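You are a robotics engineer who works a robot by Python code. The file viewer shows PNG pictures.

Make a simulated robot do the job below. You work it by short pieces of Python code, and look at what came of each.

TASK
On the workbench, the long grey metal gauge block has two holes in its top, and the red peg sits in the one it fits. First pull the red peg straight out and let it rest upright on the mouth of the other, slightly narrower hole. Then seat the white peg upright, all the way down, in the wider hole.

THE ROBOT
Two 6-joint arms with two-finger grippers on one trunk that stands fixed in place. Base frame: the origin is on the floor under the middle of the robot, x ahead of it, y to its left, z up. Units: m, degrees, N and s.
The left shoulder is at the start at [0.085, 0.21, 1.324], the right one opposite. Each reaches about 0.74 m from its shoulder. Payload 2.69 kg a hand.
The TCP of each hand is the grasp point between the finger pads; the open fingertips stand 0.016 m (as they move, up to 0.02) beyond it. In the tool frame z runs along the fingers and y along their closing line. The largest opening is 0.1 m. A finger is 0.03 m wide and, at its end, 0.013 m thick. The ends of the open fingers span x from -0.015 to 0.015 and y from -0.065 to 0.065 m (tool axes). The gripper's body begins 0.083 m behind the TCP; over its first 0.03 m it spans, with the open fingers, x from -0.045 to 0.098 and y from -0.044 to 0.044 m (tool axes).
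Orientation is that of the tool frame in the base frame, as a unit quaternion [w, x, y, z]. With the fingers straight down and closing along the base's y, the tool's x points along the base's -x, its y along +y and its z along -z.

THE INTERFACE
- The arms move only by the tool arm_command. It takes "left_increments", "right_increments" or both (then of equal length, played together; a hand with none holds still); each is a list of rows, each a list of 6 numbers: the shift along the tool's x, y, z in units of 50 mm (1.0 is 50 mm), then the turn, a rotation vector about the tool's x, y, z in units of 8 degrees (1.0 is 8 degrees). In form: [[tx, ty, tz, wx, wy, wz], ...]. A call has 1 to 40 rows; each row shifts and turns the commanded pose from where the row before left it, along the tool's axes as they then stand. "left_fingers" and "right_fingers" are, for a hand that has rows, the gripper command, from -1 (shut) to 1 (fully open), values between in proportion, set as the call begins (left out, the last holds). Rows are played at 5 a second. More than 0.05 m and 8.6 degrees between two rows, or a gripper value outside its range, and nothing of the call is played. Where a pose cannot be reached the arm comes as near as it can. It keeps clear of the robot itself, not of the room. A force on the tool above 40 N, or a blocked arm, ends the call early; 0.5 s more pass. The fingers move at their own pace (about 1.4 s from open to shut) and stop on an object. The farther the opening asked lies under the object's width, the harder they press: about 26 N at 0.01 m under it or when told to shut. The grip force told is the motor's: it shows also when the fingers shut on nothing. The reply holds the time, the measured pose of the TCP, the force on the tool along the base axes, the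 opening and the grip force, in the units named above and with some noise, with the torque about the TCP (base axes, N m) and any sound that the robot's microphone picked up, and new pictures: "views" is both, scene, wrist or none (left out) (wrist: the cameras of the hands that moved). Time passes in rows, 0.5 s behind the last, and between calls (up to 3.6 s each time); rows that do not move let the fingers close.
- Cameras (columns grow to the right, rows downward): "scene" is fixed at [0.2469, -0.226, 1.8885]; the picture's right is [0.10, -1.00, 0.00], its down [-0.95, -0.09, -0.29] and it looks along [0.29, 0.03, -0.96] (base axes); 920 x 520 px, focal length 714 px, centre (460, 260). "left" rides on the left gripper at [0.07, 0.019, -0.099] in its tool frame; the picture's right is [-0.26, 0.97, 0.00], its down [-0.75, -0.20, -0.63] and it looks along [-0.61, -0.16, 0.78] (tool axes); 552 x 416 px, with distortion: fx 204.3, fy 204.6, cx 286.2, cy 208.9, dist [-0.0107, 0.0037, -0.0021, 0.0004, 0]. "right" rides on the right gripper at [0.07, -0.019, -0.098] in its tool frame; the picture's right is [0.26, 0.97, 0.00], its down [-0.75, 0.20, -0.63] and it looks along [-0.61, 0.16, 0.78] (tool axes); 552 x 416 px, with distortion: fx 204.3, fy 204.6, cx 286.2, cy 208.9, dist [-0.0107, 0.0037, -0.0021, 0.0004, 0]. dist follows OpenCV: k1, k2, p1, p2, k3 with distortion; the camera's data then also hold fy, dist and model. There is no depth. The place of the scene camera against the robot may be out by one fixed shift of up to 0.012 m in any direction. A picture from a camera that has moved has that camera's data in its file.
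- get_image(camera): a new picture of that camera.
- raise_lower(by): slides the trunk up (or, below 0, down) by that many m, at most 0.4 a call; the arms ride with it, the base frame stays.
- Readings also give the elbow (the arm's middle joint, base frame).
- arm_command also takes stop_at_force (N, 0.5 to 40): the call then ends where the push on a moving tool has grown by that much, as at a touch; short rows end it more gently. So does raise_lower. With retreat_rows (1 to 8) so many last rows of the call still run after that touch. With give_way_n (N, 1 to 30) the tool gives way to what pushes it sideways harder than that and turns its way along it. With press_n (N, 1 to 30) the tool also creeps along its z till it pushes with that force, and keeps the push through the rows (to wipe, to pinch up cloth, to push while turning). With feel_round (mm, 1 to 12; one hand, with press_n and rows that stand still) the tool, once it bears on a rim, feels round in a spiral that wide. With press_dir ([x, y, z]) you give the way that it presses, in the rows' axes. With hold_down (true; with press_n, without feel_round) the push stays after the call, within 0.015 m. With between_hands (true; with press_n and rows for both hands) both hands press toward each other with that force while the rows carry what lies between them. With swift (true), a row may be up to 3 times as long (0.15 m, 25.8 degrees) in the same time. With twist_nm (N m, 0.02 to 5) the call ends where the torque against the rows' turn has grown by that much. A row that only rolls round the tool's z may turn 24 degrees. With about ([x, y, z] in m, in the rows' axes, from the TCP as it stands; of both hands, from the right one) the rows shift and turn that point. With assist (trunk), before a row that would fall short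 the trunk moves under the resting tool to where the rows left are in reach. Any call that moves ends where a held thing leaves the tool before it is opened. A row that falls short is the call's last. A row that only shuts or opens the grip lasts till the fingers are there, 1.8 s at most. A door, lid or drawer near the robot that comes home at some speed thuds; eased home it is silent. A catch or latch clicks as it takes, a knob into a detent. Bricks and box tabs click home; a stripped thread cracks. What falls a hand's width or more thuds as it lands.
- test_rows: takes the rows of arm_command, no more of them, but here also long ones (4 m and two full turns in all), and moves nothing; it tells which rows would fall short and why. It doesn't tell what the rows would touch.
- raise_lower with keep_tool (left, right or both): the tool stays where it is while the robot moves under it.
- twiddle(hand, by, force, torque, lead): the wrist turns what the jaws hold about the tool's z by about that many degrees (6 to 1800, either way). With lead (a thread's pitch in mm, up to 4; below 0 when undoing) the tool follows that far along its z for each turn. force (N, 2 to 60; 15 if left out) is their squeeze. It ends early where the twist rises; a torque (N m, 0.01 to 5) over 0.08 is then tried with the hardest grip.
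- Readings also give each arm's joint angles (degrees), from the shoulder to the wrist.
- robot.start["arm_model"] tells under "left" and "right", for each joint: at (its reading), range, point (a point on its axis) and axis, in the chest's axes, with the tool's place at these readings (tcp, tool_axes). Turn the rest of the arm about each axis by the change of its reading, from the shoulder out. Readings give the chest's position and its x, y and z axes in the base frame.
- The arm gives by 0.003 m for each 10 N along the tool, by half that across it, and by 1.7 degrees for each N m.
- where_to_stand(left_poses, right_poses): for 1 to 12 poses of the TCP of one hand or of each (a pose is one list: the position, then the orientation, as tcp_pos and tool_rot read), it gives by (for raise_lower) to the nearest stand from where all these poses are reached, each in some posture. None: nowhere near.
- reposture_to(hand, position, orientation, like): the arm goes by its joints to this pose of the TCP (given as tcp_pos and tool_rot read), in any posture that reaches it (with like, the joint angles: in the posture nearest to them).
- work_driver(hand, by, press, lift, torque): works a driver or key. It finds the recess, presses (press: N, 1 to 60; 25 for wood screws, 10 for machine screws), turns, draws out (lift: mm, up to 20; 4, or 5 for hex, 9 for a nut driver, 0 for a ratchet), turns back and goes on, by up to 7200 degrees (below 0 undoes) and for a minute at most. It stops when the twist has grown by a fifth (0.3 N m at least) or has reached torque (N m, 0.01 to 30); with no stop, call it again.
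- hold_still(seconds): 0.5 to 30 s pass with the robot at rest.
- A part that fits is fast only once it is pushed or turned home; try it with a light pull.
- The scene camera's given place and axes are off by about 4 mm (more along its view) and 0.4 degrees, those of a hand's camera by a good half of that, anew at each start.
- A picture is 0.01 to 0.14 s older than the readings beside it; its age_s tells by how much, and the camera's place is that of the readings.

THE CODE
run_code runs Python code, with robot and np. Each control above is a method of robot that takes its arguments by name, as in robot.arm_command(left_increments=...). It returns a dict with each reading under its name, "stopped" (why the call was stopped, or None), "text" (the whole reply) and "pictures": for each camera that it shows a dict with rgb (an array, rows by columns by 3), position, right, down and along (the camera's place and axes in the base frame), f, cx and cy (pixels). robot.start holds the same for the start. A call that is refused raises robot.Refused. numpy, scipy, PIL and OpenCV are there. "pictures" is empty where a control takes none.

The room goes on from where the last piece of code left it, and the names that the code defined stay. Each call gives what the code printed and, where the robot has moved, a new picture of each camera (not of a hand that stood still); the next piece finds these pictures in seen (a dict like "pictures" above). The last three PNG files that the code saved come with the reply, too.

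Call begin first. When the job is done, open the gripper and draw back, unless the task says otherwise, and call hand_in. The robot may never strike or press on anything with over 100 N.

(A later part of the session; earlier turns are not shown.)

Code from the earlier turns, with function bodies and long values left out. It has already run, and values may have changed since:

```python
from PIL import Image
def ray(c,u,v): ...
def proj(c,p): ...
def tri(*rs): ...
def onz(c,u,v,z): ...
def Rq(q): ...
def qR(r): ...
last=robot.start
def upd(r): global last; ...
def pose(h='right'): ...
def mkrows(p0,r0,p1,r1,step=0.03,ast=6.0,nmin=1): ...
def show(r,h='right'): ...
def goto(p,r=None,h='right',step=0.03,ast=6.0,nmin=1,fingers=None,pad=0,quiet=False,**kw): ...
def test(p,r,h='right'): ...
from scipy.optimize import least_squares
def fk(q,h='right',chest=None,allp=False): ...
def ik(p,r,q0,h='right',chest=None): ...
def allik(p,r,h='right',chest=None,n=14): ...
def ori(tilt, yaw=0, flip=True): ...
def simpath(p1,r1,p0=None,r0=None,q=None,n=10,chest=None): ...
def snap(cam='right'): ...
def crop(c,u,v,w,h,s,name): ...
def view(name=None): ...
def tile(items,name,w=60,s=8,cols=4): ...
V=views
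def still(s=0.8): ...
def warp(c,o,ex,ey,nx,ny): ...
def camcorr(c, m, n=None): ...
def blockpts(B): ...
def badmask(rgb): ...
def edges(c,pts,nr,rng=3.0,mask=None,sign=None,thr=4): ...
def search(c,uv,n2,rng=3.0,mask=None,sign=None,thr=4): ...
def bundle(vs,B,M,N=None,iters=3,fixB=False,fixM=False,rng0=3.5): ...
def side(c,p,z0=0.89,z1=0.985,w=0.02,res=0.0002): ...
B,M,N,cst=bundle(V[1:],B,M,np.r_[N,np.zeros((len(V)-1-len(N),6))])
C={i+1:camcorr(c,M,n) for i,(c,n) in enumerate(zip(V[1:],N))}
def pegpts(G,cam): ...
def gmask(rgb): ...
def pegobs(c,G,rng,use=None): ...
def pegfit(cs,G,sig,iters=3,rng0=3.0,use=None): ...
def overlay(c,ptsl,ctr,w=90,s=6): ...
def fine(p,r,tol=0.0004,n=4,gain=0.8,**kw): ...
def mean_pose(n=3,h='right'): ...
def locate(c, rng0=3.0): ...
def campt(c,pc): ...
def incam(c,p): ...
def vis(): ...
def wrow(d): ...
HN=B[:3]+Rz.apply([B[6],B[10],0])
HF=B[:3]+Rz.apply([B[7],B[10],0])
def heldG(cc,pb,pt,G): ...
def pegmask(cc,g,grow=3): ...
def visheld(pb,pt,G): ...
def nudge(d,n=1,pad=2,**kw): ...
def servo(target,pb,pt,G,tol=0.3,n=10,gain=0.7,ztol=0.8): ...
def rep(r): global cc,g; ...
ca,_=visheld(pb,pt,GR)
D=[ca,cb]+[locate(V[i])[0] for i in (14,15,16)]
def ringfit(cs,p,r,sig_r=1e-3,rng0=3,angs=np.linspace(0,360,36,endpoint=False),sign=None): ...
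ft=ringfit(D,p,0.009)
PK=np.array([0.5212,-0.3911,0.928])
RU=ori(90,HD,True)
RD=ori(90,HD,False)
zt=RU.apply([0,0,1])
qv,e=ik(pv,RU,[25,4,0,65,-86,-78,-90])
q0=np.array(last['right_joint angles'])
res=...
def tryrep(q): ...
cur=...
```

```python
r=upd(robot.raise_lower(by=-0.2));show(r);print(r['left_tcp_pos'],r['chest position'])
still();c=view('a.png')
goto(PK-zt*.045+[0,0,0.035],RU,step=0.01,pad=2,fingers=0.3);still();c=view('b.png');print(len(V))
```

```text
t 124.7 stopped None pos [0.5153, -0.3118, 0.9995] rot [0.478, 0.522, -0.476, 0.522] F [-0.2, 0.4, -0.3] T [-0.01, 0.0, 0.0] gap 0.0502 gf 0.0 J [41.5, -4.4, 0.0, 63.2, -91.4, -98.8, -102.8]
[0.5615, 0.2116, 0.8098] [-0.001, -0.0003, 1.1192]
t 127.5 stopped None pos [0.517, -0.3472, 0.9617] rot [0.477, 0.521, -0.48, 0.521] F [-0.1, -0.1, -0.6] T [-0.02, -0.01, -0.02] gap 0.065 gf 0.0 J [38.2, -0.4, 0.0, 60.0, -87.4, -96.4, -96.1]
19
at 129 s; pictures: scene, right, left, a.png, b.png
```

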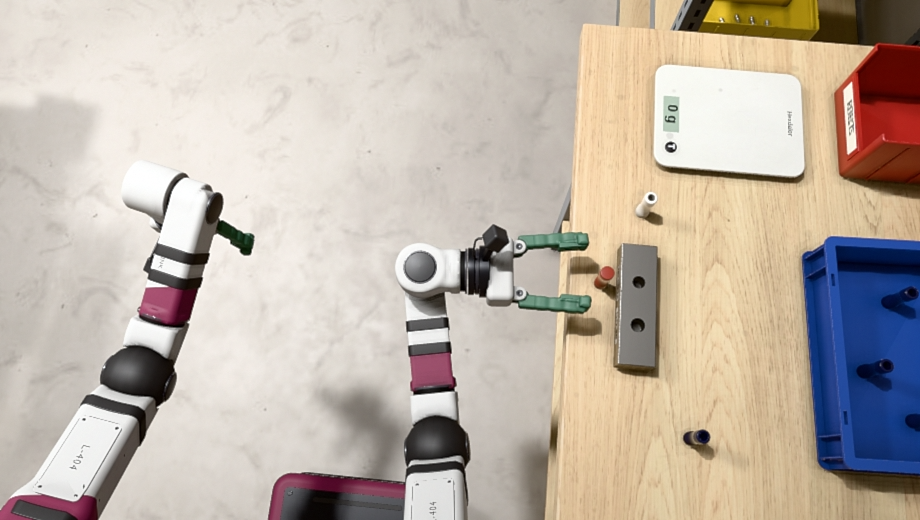

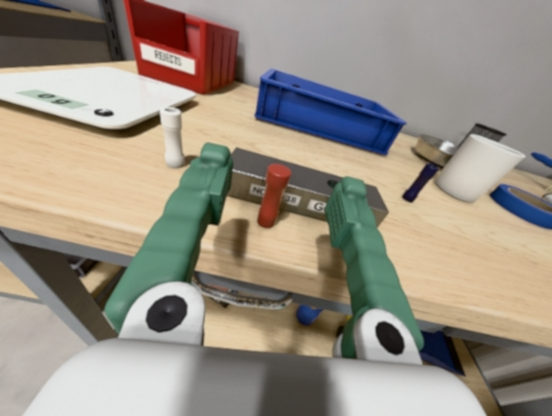

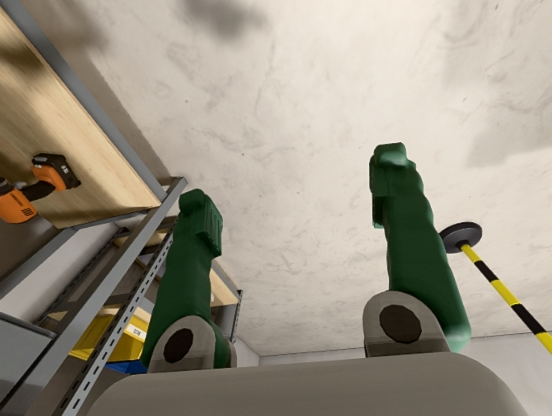

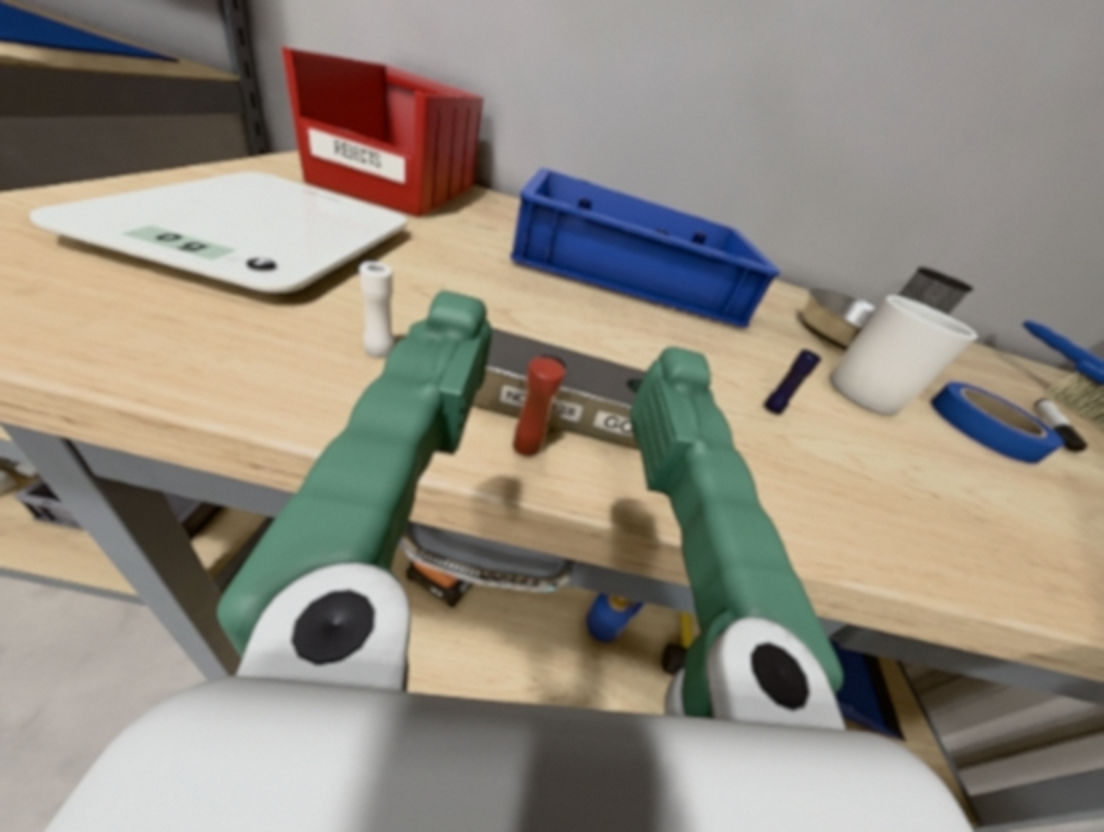

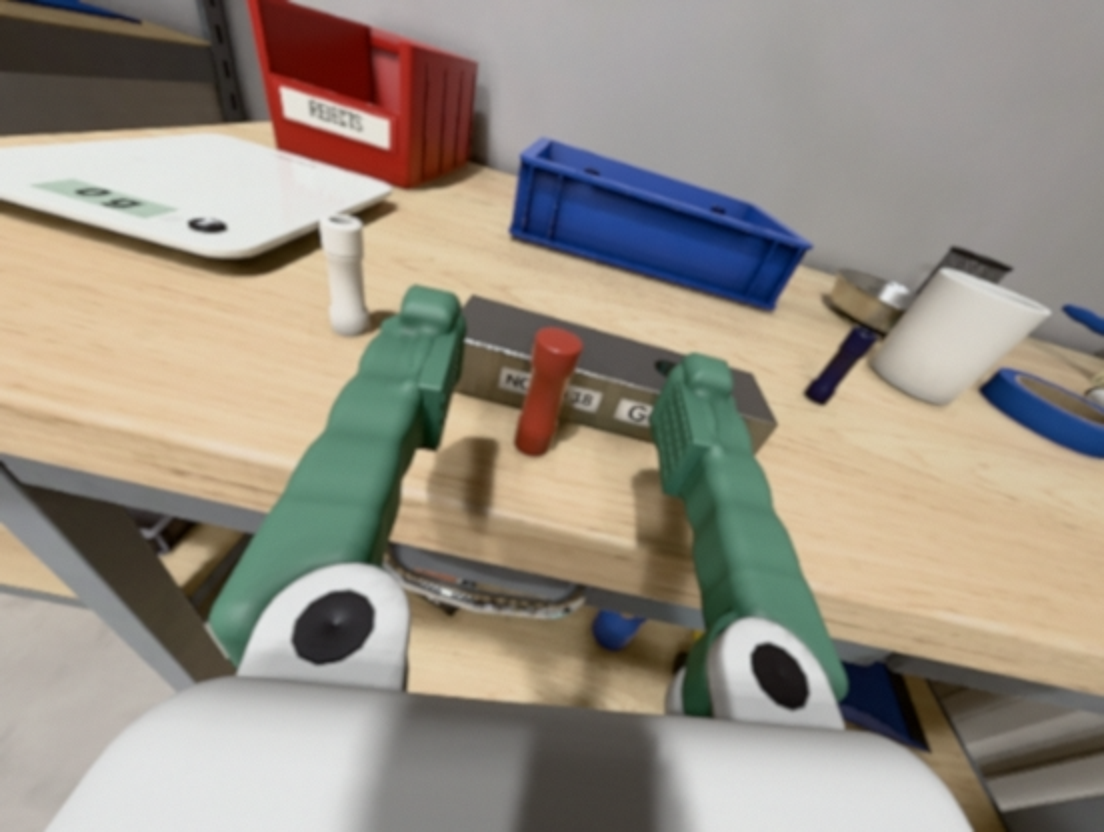

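```python
cs=[locate(V[17])[0],locate(V[18])[0]]
print(ringfit(D+cs,ft[:3],ft[3])*1000)
tile([(V[18],*proj(cs[1],ft[:3]-[0,0,.028])[0]),(V[18],172,138)],'c.png',w=80,s=10,cols=2)
goto(PK-zt*.10+[0,0,0.05],RU,step=0.015,fingers=-0.2,quiet=True)
print(last['text'].split('right joints allow')[-1][:60])
t=robot.test_rows(right_increments=[[0,0,0,0,0,1.0]]*22+[[0,0,0,0,0,.5]]);print(t['text'])
t=robot.test_rows(right_increments=[[0,0,0,0,0,-1.0]]*22+[[0,0,0,0,0,-.5]]);print(t['text'])
```

```text
[ 521.3033 -391.3697  958.3235    9.4632]
 a turn about the tool's z of: [270.0, -70.0]
trunk travel l
every row is in reach
right hand would fall short: row 10, 11, 12, 13, 14, 15, 16, 17, 18, 19, 20, 21, 22, 23 (row 10: joint 6 at its end (1 is at the shoulder); short by 0.002 m and 6.0 degrees; another posture of the arm reaches the last pose; with assist the robot looks for a place from which the rows are in reach)
at 130 s; pictures: scene, right, c.png
```

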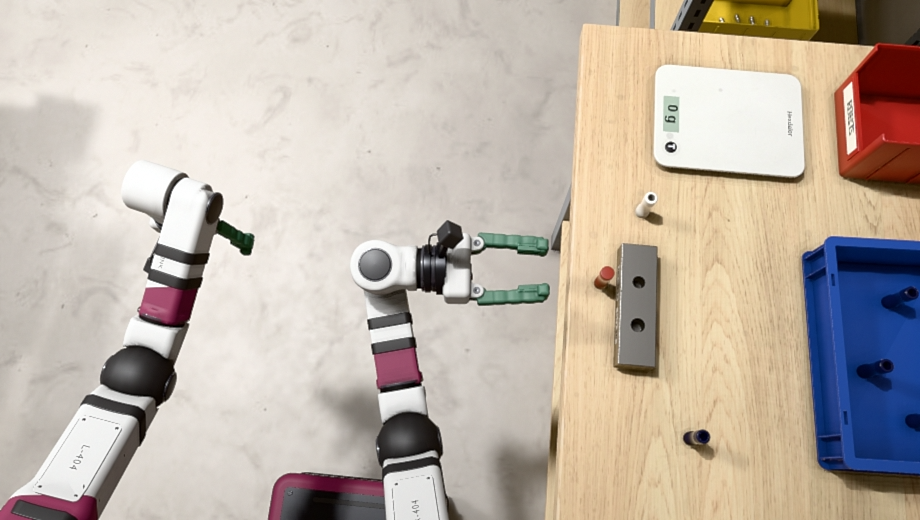

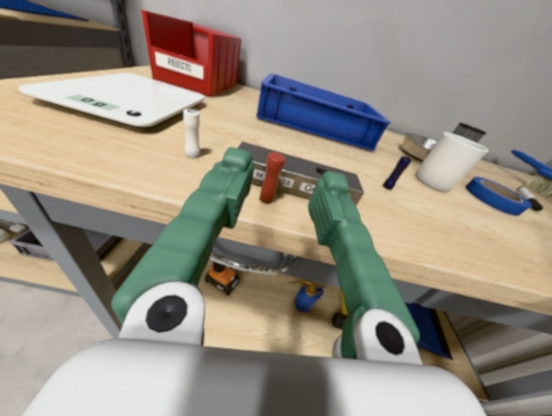

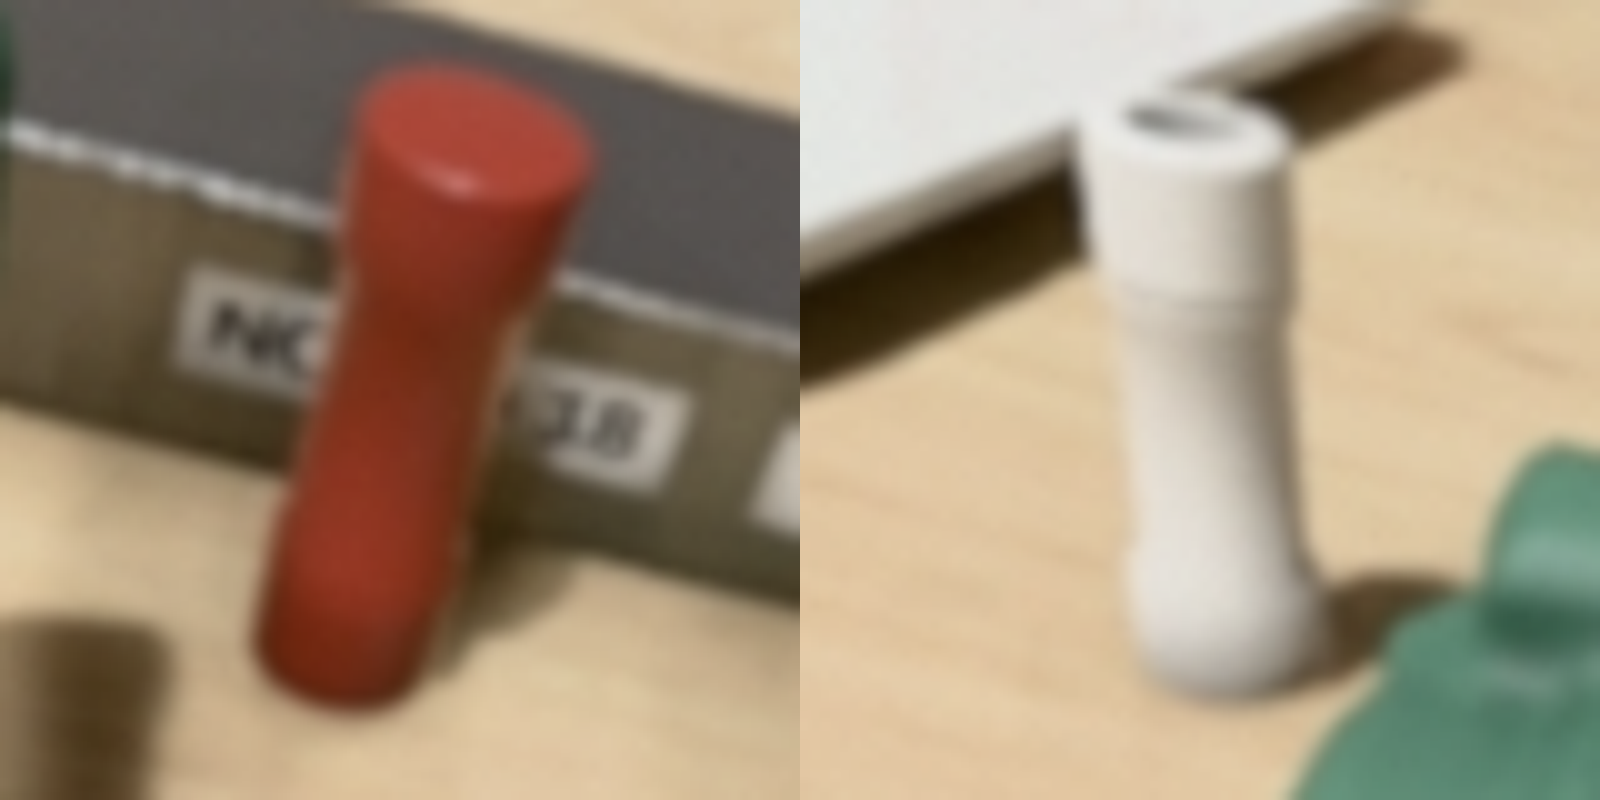

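```python
r=upd(robot.arm_command(right_increments=[[0,0,0,0,0,1.0]]*22+[[0,0,0,0,0,.5]]+[[0]*6]*2));show(r)
PK=np.array([0.5213,-0.3913,0.926])
goto(PK-zt*.07,RD,step=0.01,pad=2,stop_at_force=8)
goto(PK-zt*.04,RD,step=0.01,pad=2,stop_at_force=5)
still();c=view('a.png');show(last)
```

```text
t 135.0 stopped None pos [0.5121, -0.292, 0.9795] rot [0.519, 0.48, 0.52, -0.479] F [-0.5, 0.5, 0.3] T [-0.04, -0.03, -0.01] gap 0.0403 gf 0.0 J [41.1, -7.2, 0.0, 59.1, -93.1, -100.7, 81.9]
t 138.0 stopped None pos [0.5152, -0.3218, 0.9263] rot [0.522, 0.476, 0.523, -0.477] F [0.3, -0.7, -0.2] T [-0.01, -0.01, 0.04] gap 0.0403 gf 0.0 J [37.4, -4.1, 0.0, 52.6, -89.7, -97.5, 91.8]
t 139.8 stopped None pos [0.5193, -0.3514, 0.926] rot [0.522, 0.476, 0.523, -0.477] F [0.4, 0.6, 0.7] T [-0.04, 0.0, 0.0] gap 0.0403 gf 0.0 J [36.8, -0.4, 0.0, 53.6, -87.0, -95.2, 91.4]
t 140.9 stopped None pos [0.5193, -0.3513, 0.9259] rot [0.522, 0.476, 0.523, -0.477] F [-0.3, 0.3, -0.2] T [0.0, -0.02, 0.0] gap 0.0403 gf 0.0 J [36.8, -0.5, 0.0, 53.6, -87.0, -95.2, 91.3]
at 141 s; pictures: scene, right, a.png
```

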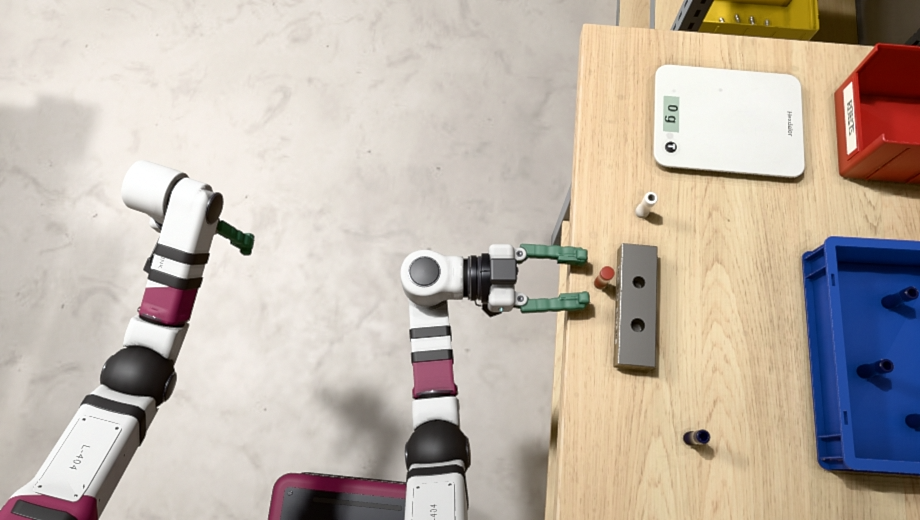

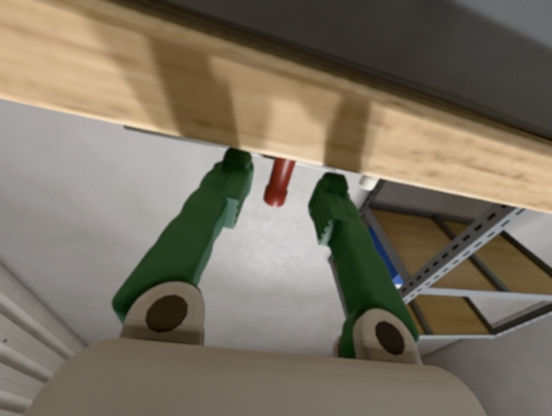

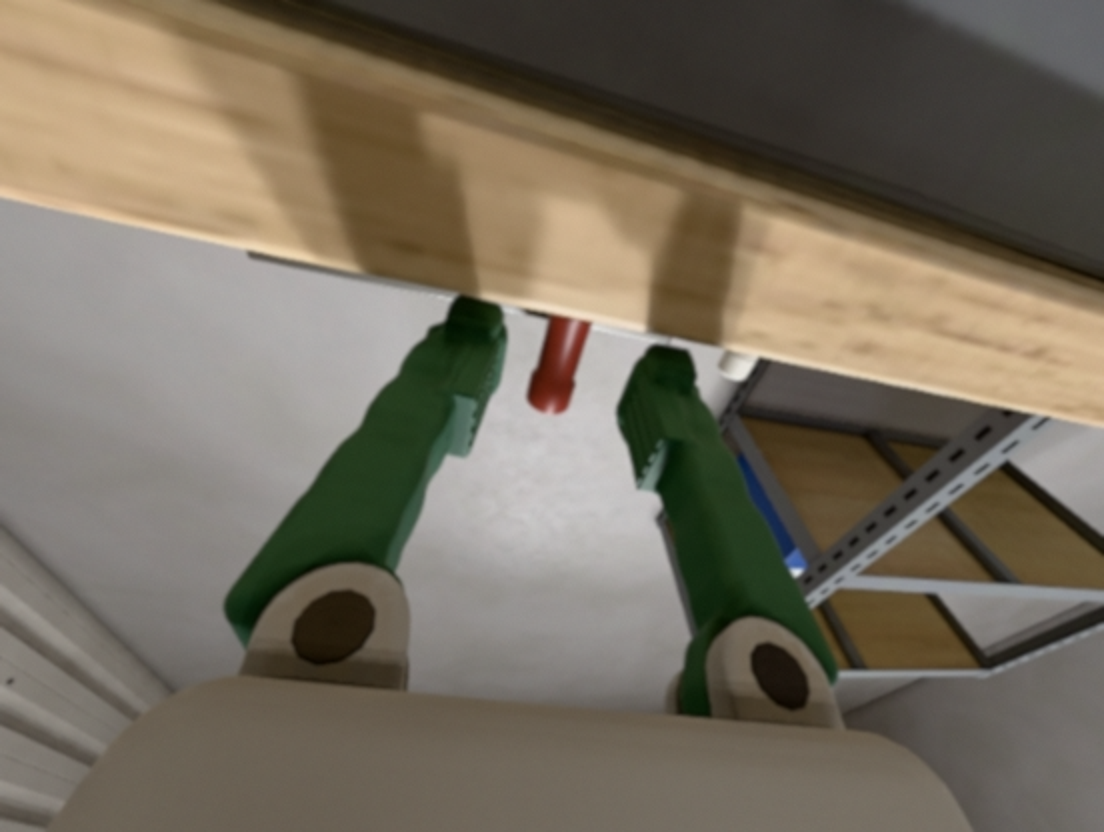

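```python
goto(PK-zt*.004,RD,step=0.004,pad=2,stop_at_force=4)
still();c=view();show(last)
c0=camcorr(c,M)
gu=np.array([PK[0],PK[1],0.947,0,0,0.0115,0.0094,0.0094,0.005])
tcp,rt_=pose()
Image.fromarray(overlay(c0,[(pegpts(gu,c0['position'])[0],(0,255,255)),(np.array([[PK[0],PK[1],z] for z in np.arange(.9,.96,.003)]),(255,255,0)),(np.array([tcp+zt*.004+[0,0,z] for z in np.arange(-.03,.035,.003)]),(255,0,255))],PK+[0,0,.01],w=130,s=7)).save('a.png')
```

```text
t 143.7 stopped None pos [0.5195, -0.3869, 0.9267] rot [0.522, 0.479, 0.52, -0.477] F [0.2, 0.4, -0.2] T [-0.01, 0.01, 0.02] gap 0.0403 gf 0.0 J [36.0, 4.1, 0.0, 54.3, -83.4, -92.8, 91.6]
t 144.8 stopped None pos [0.5196, -0.3867, 0.9267] rot [0.521, 0.481, 0.519, -0.478] F [0.4, 0.0, -0.2] T [0.01, 0.01, -0.01] gap 0.0403 gf 0.0 J [36.0, 4.1, 0.0, 54.3, -83.5, -92.8, 91.6]
at 145 s; pictures: scene, right, a.png
```

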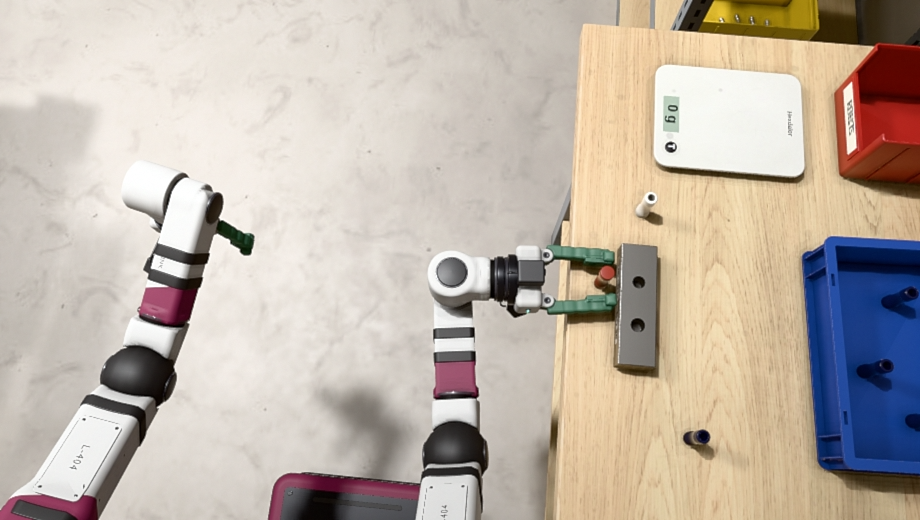

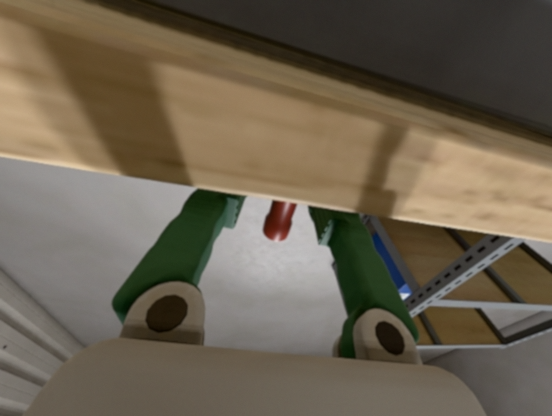

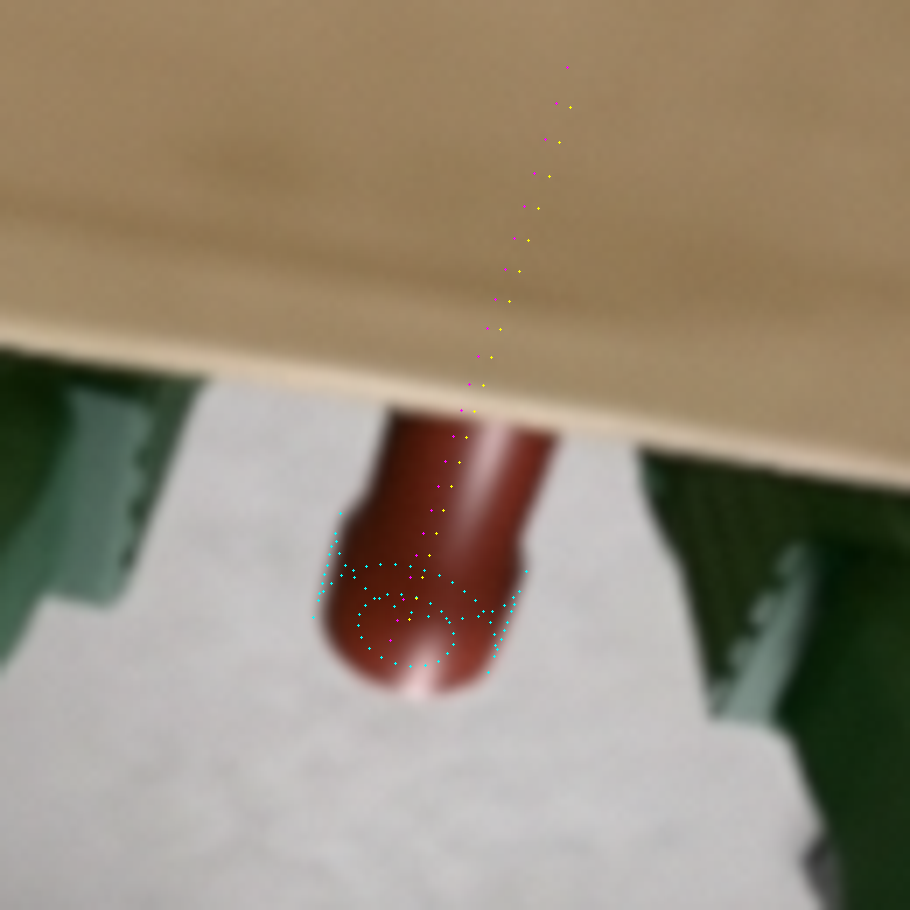

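```python
r=nudge([1.2,0,0]);show(r)
r=upd(robot.arm_command(right_increments=[[0]*6]*4,right_fingers=-0.55));show(r)
r=upd(robot.arm_command(right_increments=[[0]*6]*6,right_fingers=-1));show(r);print(r['right_mean force'])
pgrasp,rgrasp=pose()
c1=snap()
goto(pgrasp+[0,0,0.05],rgrasp,step=0.004,pad=2,stop_at_force=8)
c2=snap()
r=still(3);print(r['right_mean force'])
tile([(c1,283,205),(c2,283,205)],'a.png',w=130,s=6,cols=2)
```

```text
t 145.5 stopped None pos [0.5221, -0.3874, 0.9267] rot [0.522, 0.481, 0.518, -0.477] F [-0.2, 0.1, 1.0] T [0.04, -0.03, -0.02] gap 0.0403 gf 0.1 J [36.3, 4.1, 0.0, 53.8, -83.4, -92.9, 91.9]
t 146.9 stopped None pos [0.5223, -0.3875, 0.9265] rot [0.521, 0.481, 0.519, -0.478] F [0.4, 1.5, -1.2] T [-0.04, 0.0, -0.02] gap 0.023 gf 0.0 J [36.3, 4.1, 0.0, 53.7, -83.4, -92.8, 91.9]
t 148.9 stopped None pos [0.5225, -0.3875, 0.9263] rot [0.521, 0.48, 0.519, -0.478] F [-0.8, 0.0, -0.8] T [0.04, -0.02, -0.06] gap 0.0113 gf 25.7 J [36.4, 4.1, 0.0, 53.6, -83.4, -92.8, 92.0]
[0.08, -0.09, 0.04]
t 152.1 stopped None pos [0.5215, -0.3873, 0.9747] rot [0.521, 0.481, 0.519, -0.477] F [-0.1, -0.9, -0.3] T [0.01, 0.03, -0.02] gap 0.0113 gf 25.9 J [38.4, 5.2, 0.0, 61.9, -82.8, -93.9, 81.7]
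[0.09, -0.09, -0.36]
at 155 s; pictures: scene, right, a.png
```

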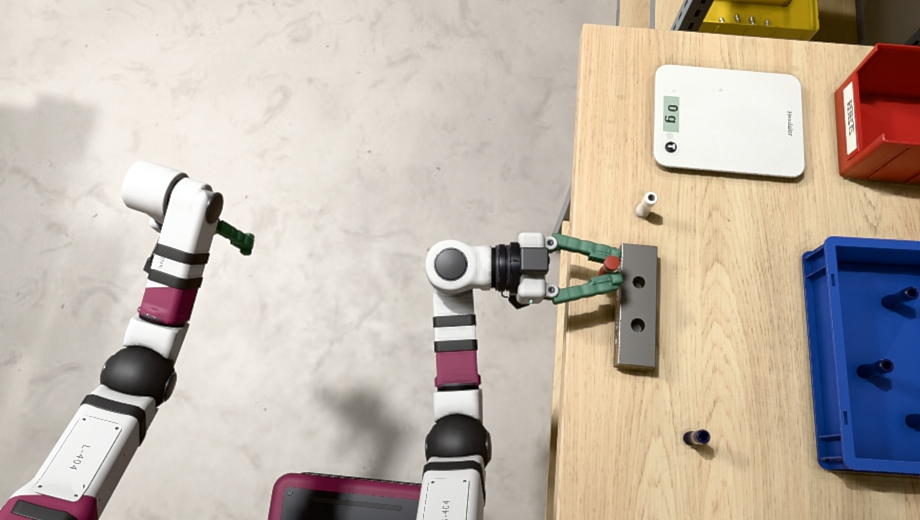

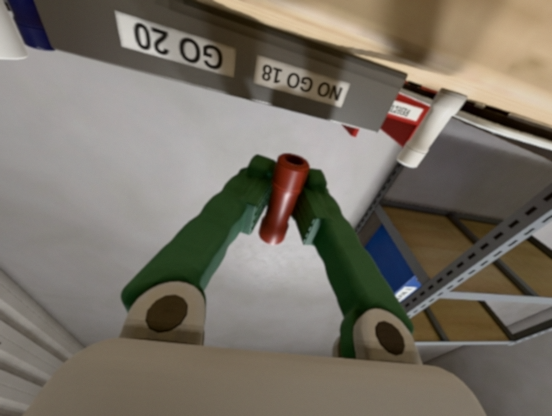

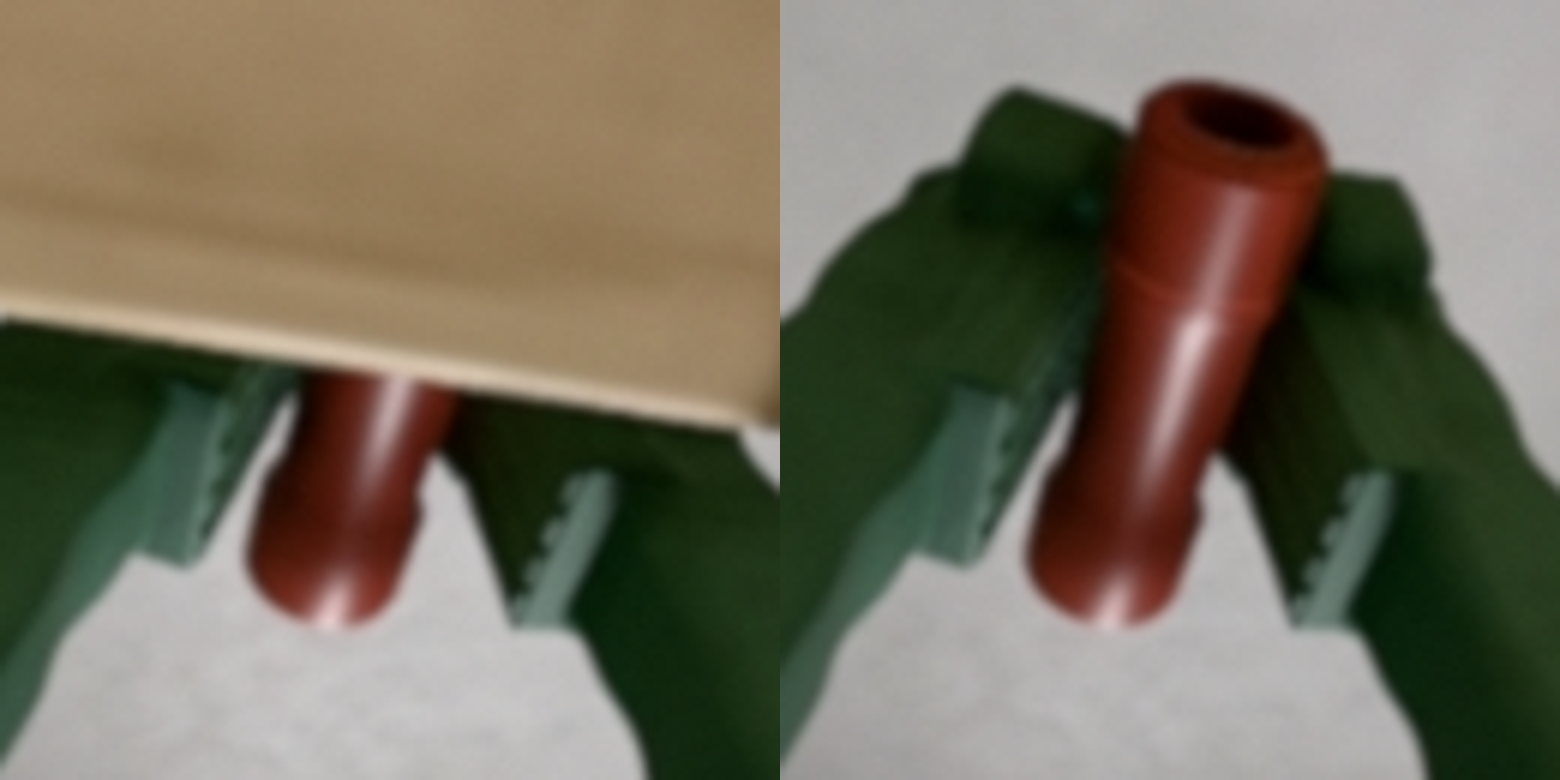

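```python
p0,r0=pose()
goto(p0-zt*0.03+[0,0,0.025],RD,step=0.008,pad=1)
sa=snap('scene')
print(robot.test_rows(right_increments=[[0,0,0,0,0,-0.75]]*30)['text'])
r=upd(robot.arm_command(right_increments=[[0,0,0,0,0,-0.75]]*30+[[0]*6]*2));show(r)
still();sb=snap('scene');c3=snap()
u,v=proj(sb,pose()[0])[0]
tile([(sa,u-15,v),(sb,u-15,v)],'b.png',w=100,s=8,cols=2)
tile([(c2,283,205),(c3,283,205)],'a.png',w=130,s=6,cols=2)
```

```text
t 156.5 stopped None pos [0.5183, -0.3571, 1.0002] rot [0.522, 0.476, 0.52, -0.48] F [-0.5, -0.3, -0.6] T [0.02, 0.01, 0.01] gap 0.0113 gf 25.5 J [40.5, 1.8, 0.0, 64.7, -86.3, -96.2, 76.6]
every row is in reach
t 163.0 stopped None pos [0.5184, -0.3575, 1.0015] rot [0.478, 0.522, -0.477, 0.521] F [0.3, 0.6, 0.3] T [0.01, 0.0, -0.01] gap 0.0113 gf 25.5 J [40.5, 1.9, 0.0, 65.3, -86.1, -96.1, -103.9]
at 164 s; pictures: scene, right, b.png, a.png
```

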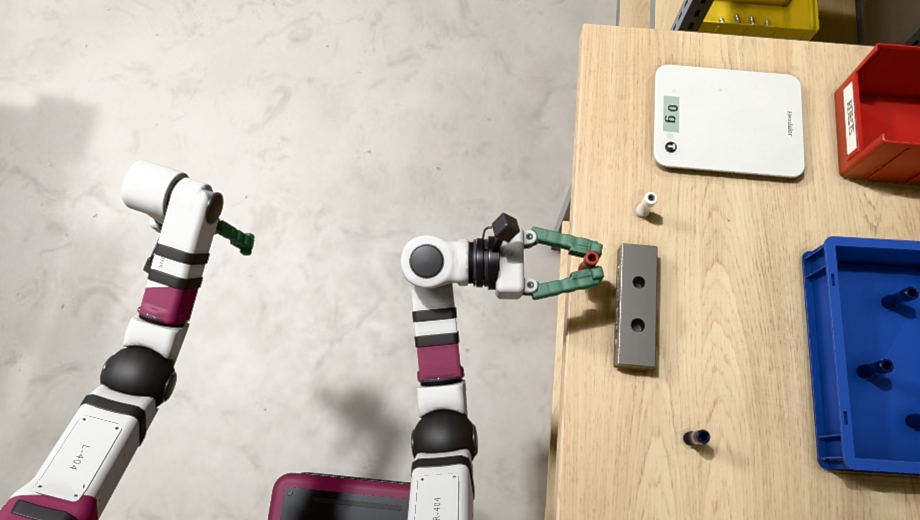

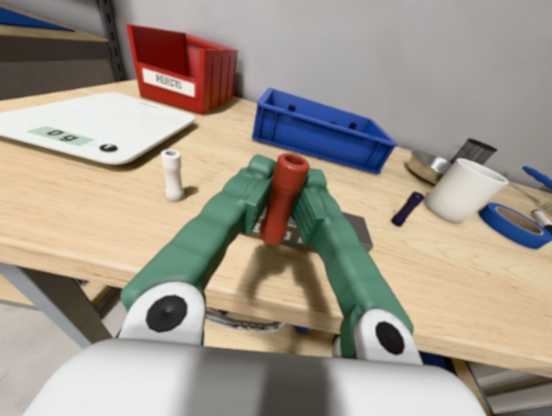

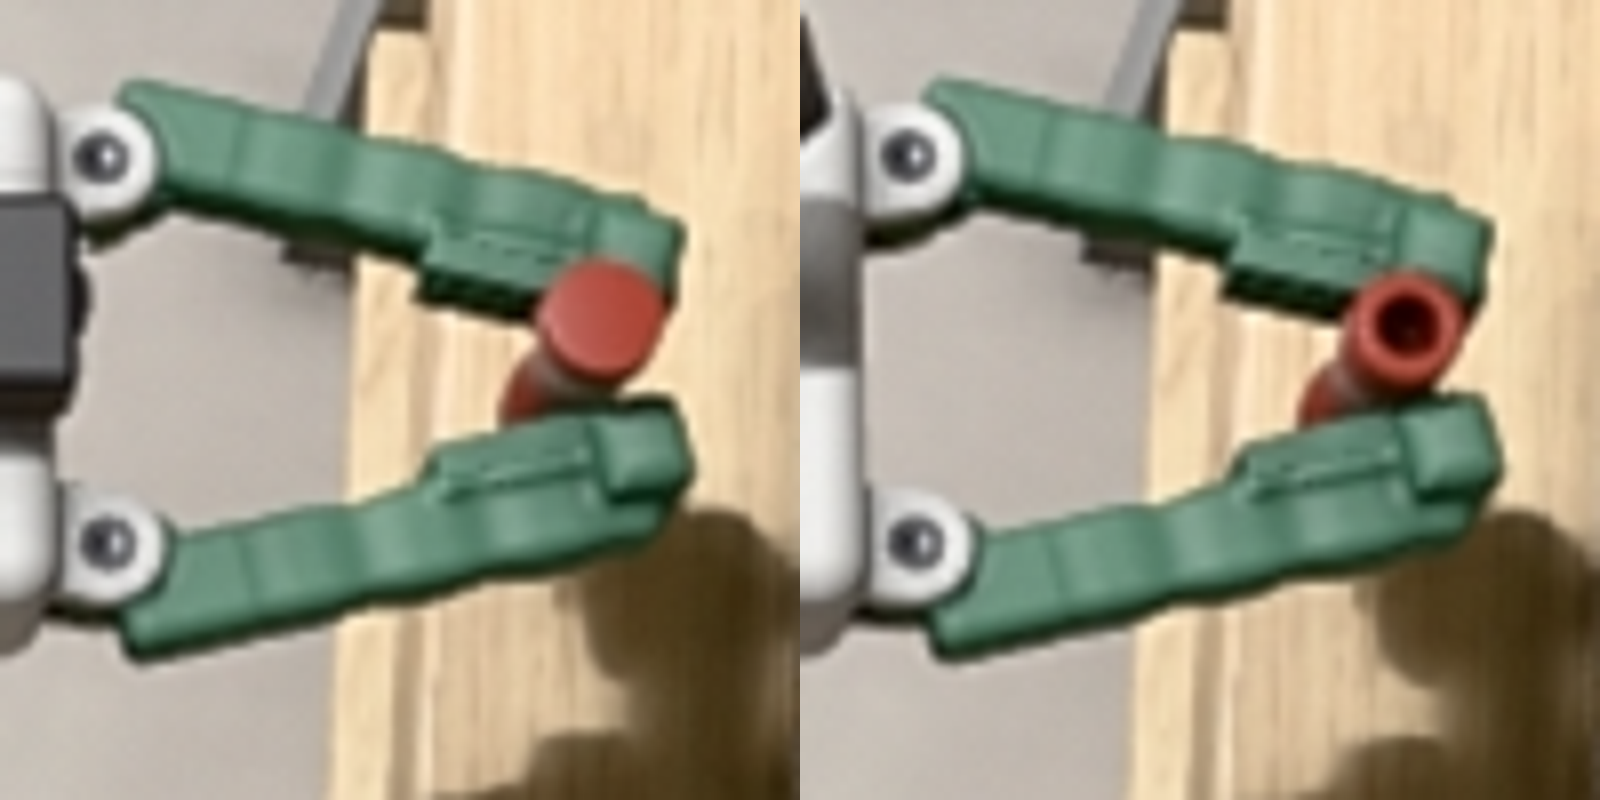

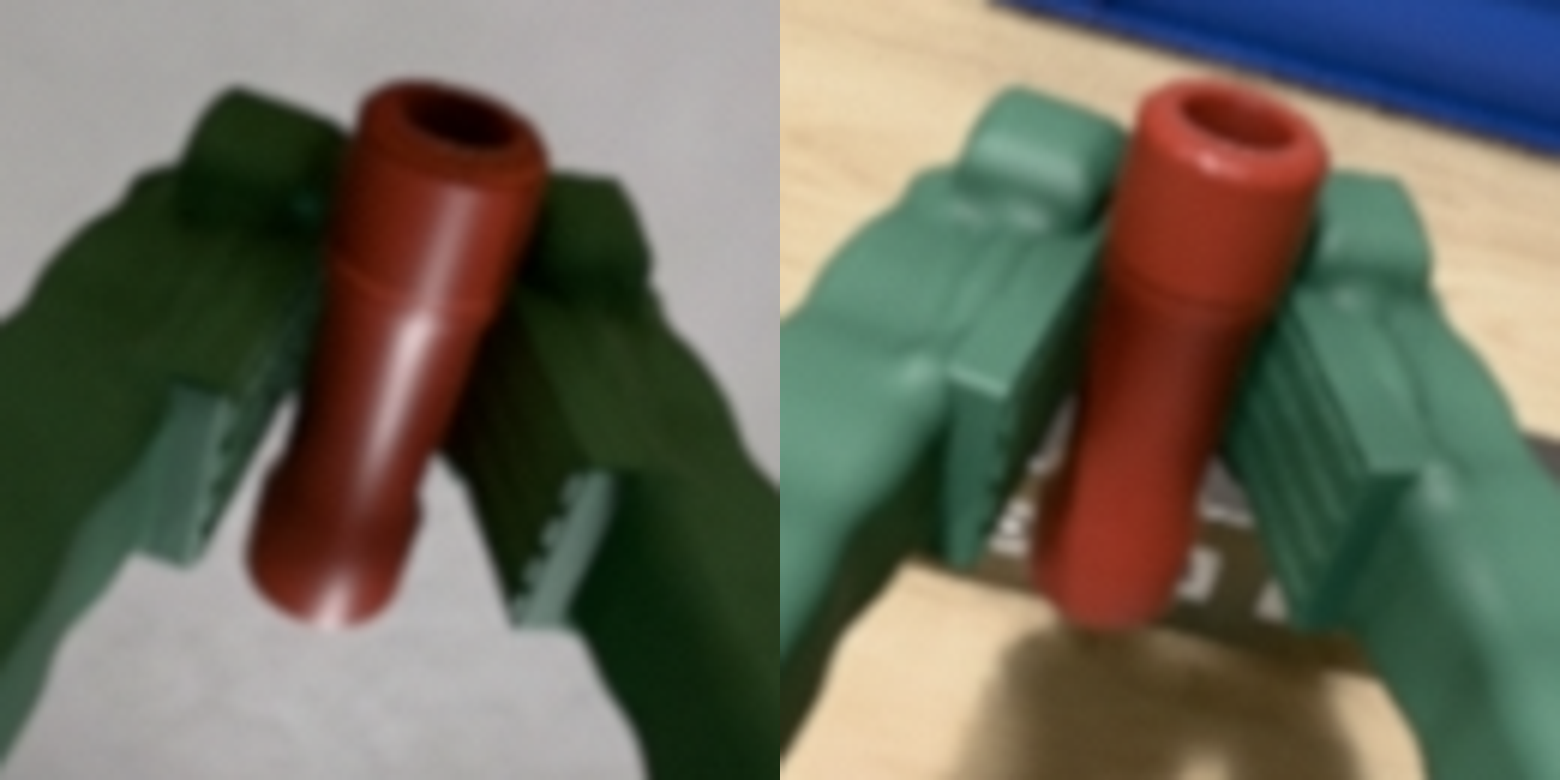

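```python
c3c=camcorr(c3,M);tcp,rr=pose()
c2x=dict(c3c);c2x['rgb']=c2['rgb']   # same place in the hand, plain background
g0=np.r_[tcp+zt*.004+[0,0,-0.0322],0,0,0.0580,0.00835,0.00945,0.0051]
gA,cst=pegfit([c2x],g0,[.003,.003,1e-6,.03,.03,.002,1e-6,1e-6,.0005],iters=4);print((gA[:3]-tcp)*1000,np.degrees(gA[3:5]),gA[5:]*1000,cst)
gB,cst=pegfit([c3c],g0,[.003,.003,1e-6,.03,.03,.002,1e-6,1e-6,.0005],iters=4);print((gB[:3]-tcp)*1000,np.degrees(gB[3:5]),gB[5:]*1000,cst)
gC,cst=pegfit([c2x],g0,[.003,.003,1e-6,1e-5,1e-5,.002,.001,.001,.0005],iters=4);print((gC[:3]-tcp)*1000,np.degrees(gC[3:5]),gC[5:]*1000,cst)
print('tool tilt at grasp',np.degrees((rgrasp*RD.inv()).as_rotvec()),'now',np.degrees((rr*RU.inv()).as_rotvec()))
Image.fromarray(np.hstack([overlay(c,[(pegpts(gA,c['position'])[0],(0,255,255))],tcp+zt*.004,w=120,s=7) for c in (c2x,c3c)])).save('a.png')
```

```text
[  0.8133  -0.079  -32.2   ] [-0.9732 -0.1102] [56.7806  8.35    9.45    5.494 ] 0.3133667017258493
[  0.3562  -2.4012 -32.2   ] [0.6221 0.0906] [56.6617  8.35    9.45    4.7179] 0.2843229363770138
[  0.7331   0.7912 -32.2   ] [0. 0.] [57.1265  8.4387  8.9232  5.7365] 0.22901295007339328
tool tilt at grasp [ 0.01   -0.229  -0.2997] now [-0.     -0.     -0.0707]
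at 164 s; pictures: a.png
```

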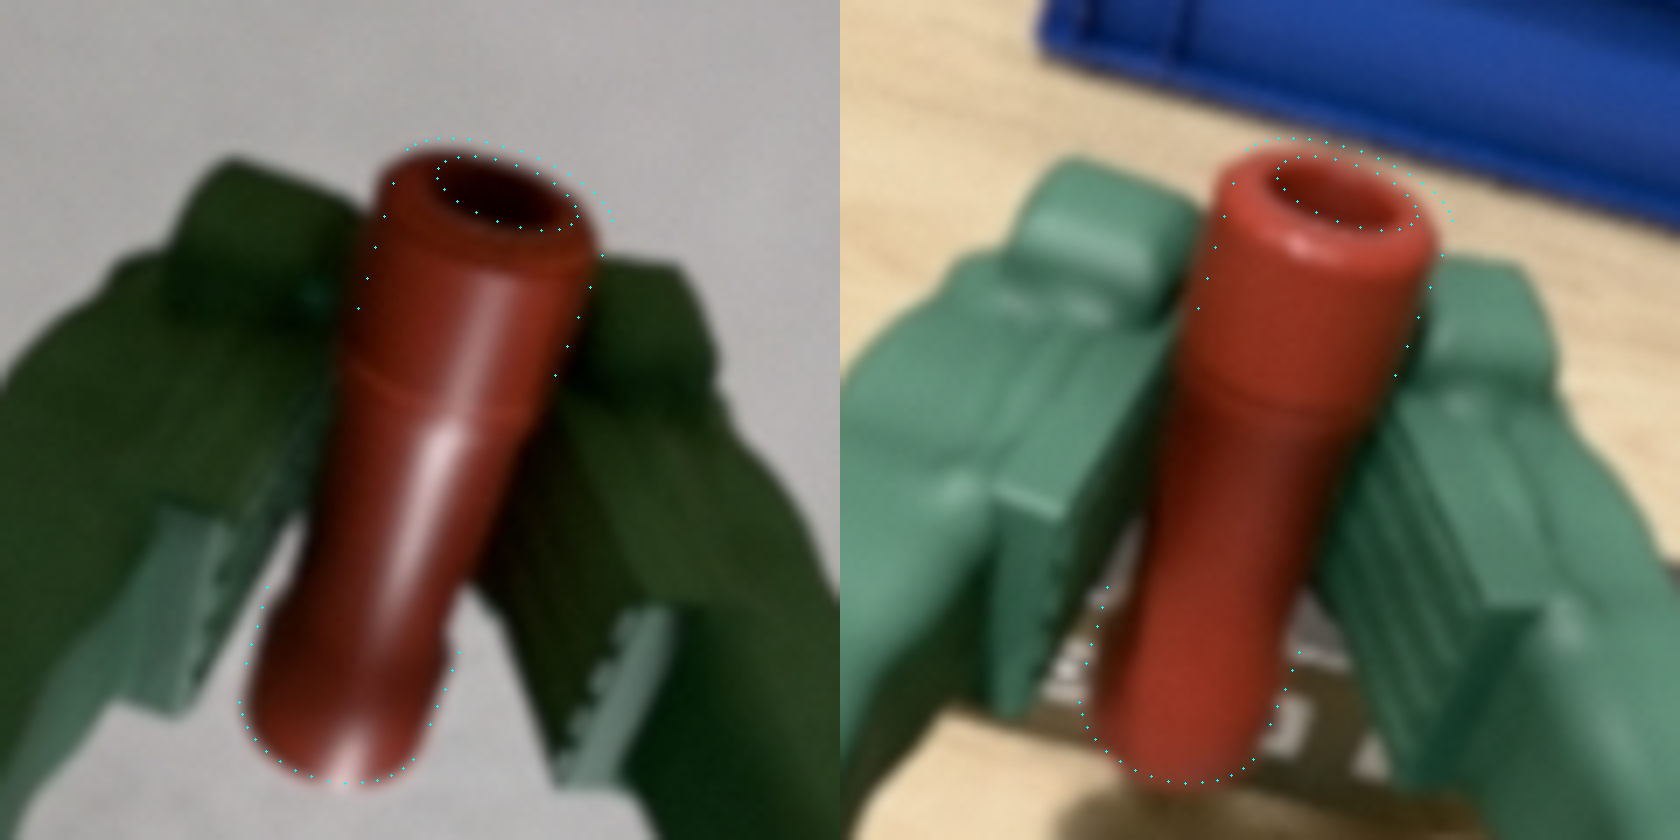

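```python
def lin(c,gam=2.2):
    o=dict(c);o['rgb0']=c['rgb'];o['rgb']=((c['rgb']/255.)**gam*255);return o
def ringfit2(c,p,r,gam,angs=np.linspace(0,360,48,endpoint=False),sign=1,thr=0.5):
    cl=lin(c,gam);x=np.r_[p[:2],r];a=np.radians(angs);nr=np.c_[np.cos(a),np.sin(a),0*a];mk=gmask(c['rgb'])
    P_=lambda x:np.r_[x[:2],p[2]]+x[2]*nr
    for it in range(4):
        uv=proj(c,P_(x));tg=np.cross([0,0,1.],nr)
        t2=proj(c,P_(x)+tg*1e-4)-uv;t2/=np.linalg.norm(t2,axis=1)[:,None];n2=np.c_[t2[:,1],-t2[:,0]]
        n2*=np.sign(((proj(c,P_(x)+nr*1e-4)-uv)*n2).sum(1))[:,None]
        e,n2,ok=search(cl,uv,n2,2.2,mk,np.full(len(a),sign),thr)
        def f(x):
            r=((proj(c,P_(x))-e)*n2).sum(1)[ok]/0.3;return np.sign(r)*np.sqrt(np.log1p(r*r))
        x=least_squares(f,x,x_scale=1e-3).x
    return x
for i in (2,3,6,7,8,10,11,12):
    print(i,*['| g%.1f N %s F %s'%(gm,np.round((ringfit2(C[i],HN,.0095,gm)-np.r_[HN[:2],0])*1000,2),np.round((ringfit2(C[i],HF,.0085,gm)-np.r_[HF[:2],0])*1000,2)) for gm in (1,2.2)])
for c in (ca,D[2]):
    print('foot',[np.round(ringfit2(c,np.r_[ft[:2],0.9585],.0093,gm)*1000,2) for gm in (1,2.2)])
print('ca hole',[np.round((ringfit2(ca,HF,.0085,gm)-np.r_[HF[:2],0])*1000,2) for gm in (1,2.2)])
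# edge profile across the block's far end in a bright view
c=C[7];pr=warp(c,[B[0]+B[4]/2-.004,B[1]-.01,B[2]],[.0004,0,0],[0,.001,0],21,15).mean((0,2));print(np.round(pr))
```

```text
2 | g1.0 N [-0.08 -0.16  9.46] F [-0.19 -0.13  8.49] | g2.2 N [-0.18 -0.04  9.9 ] F [-0.23 -0.07  8.89]
3 | g1.0 N [0.   0.01 9.4 ] F [0.04 0.11 8.44] | g2.2 N [0.02 0.09 9.84] F [0.01 0.1  8.75]
6 | g1.0 N [ 0.04 -0.08  9.44] F [-0.16  0.01  8.53] | g2.2 N [0.09 0.08 9.89] F [0.01 0.12 8.96]
7 | g1.0 N [ 0.13 -0.11  9.52] F [-0.13 -0.02  8.56] | g2.2 N [0.12 0.01 9.91] F [0.01 0.05 8.93]
8 | g1.0 N [-0.1  -0.11  9.45] F [-0.11 -0.04  8.49] | g2.2 N [-0.17 -0.1   9.95] F [-0.23  0.06  8.87]
10 | g1.0 N [-0.02 -0.09  9.53] F [ 0.31 -0.14  8.55] | g2.2 N [ 0.01 -0.08  9.94] F [ 0.3  -0.11  8.97]
11 | g1.0 N [-1.32 -0.46  9.48] F [-1.56 -0.35  8.49] | g2.2 N [-1.26 -0.43  9.81] F [-1.58 -0.32  8.87]
12 | g1.0 N [-0.12  0.09  9.54] F [-0.2   0.05  8.59] | g2.2 N [-0.1   0.13  9.85] F [-0.24  0.09  8.9 ]
foot [array([ 521.14, -390.86,    9.41]), array([ 521.13, -390.94,    9.55])]
foot [array([ 521.44, -391.52,    9.33]), array([ 521.49, -391.57,    9.44])]
ca hole [array([0.26, 0.63, 8.56]), array([0.34, 0.58, 8.92])]
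[140. 140. 140. 139. 139. 138. 134. 130. 131. 142. 161. 179. 190. 194. 195. 195. 195. 195. 196. 197. 198.]
at 164 s; pictures: none, as the robot has not moved
```

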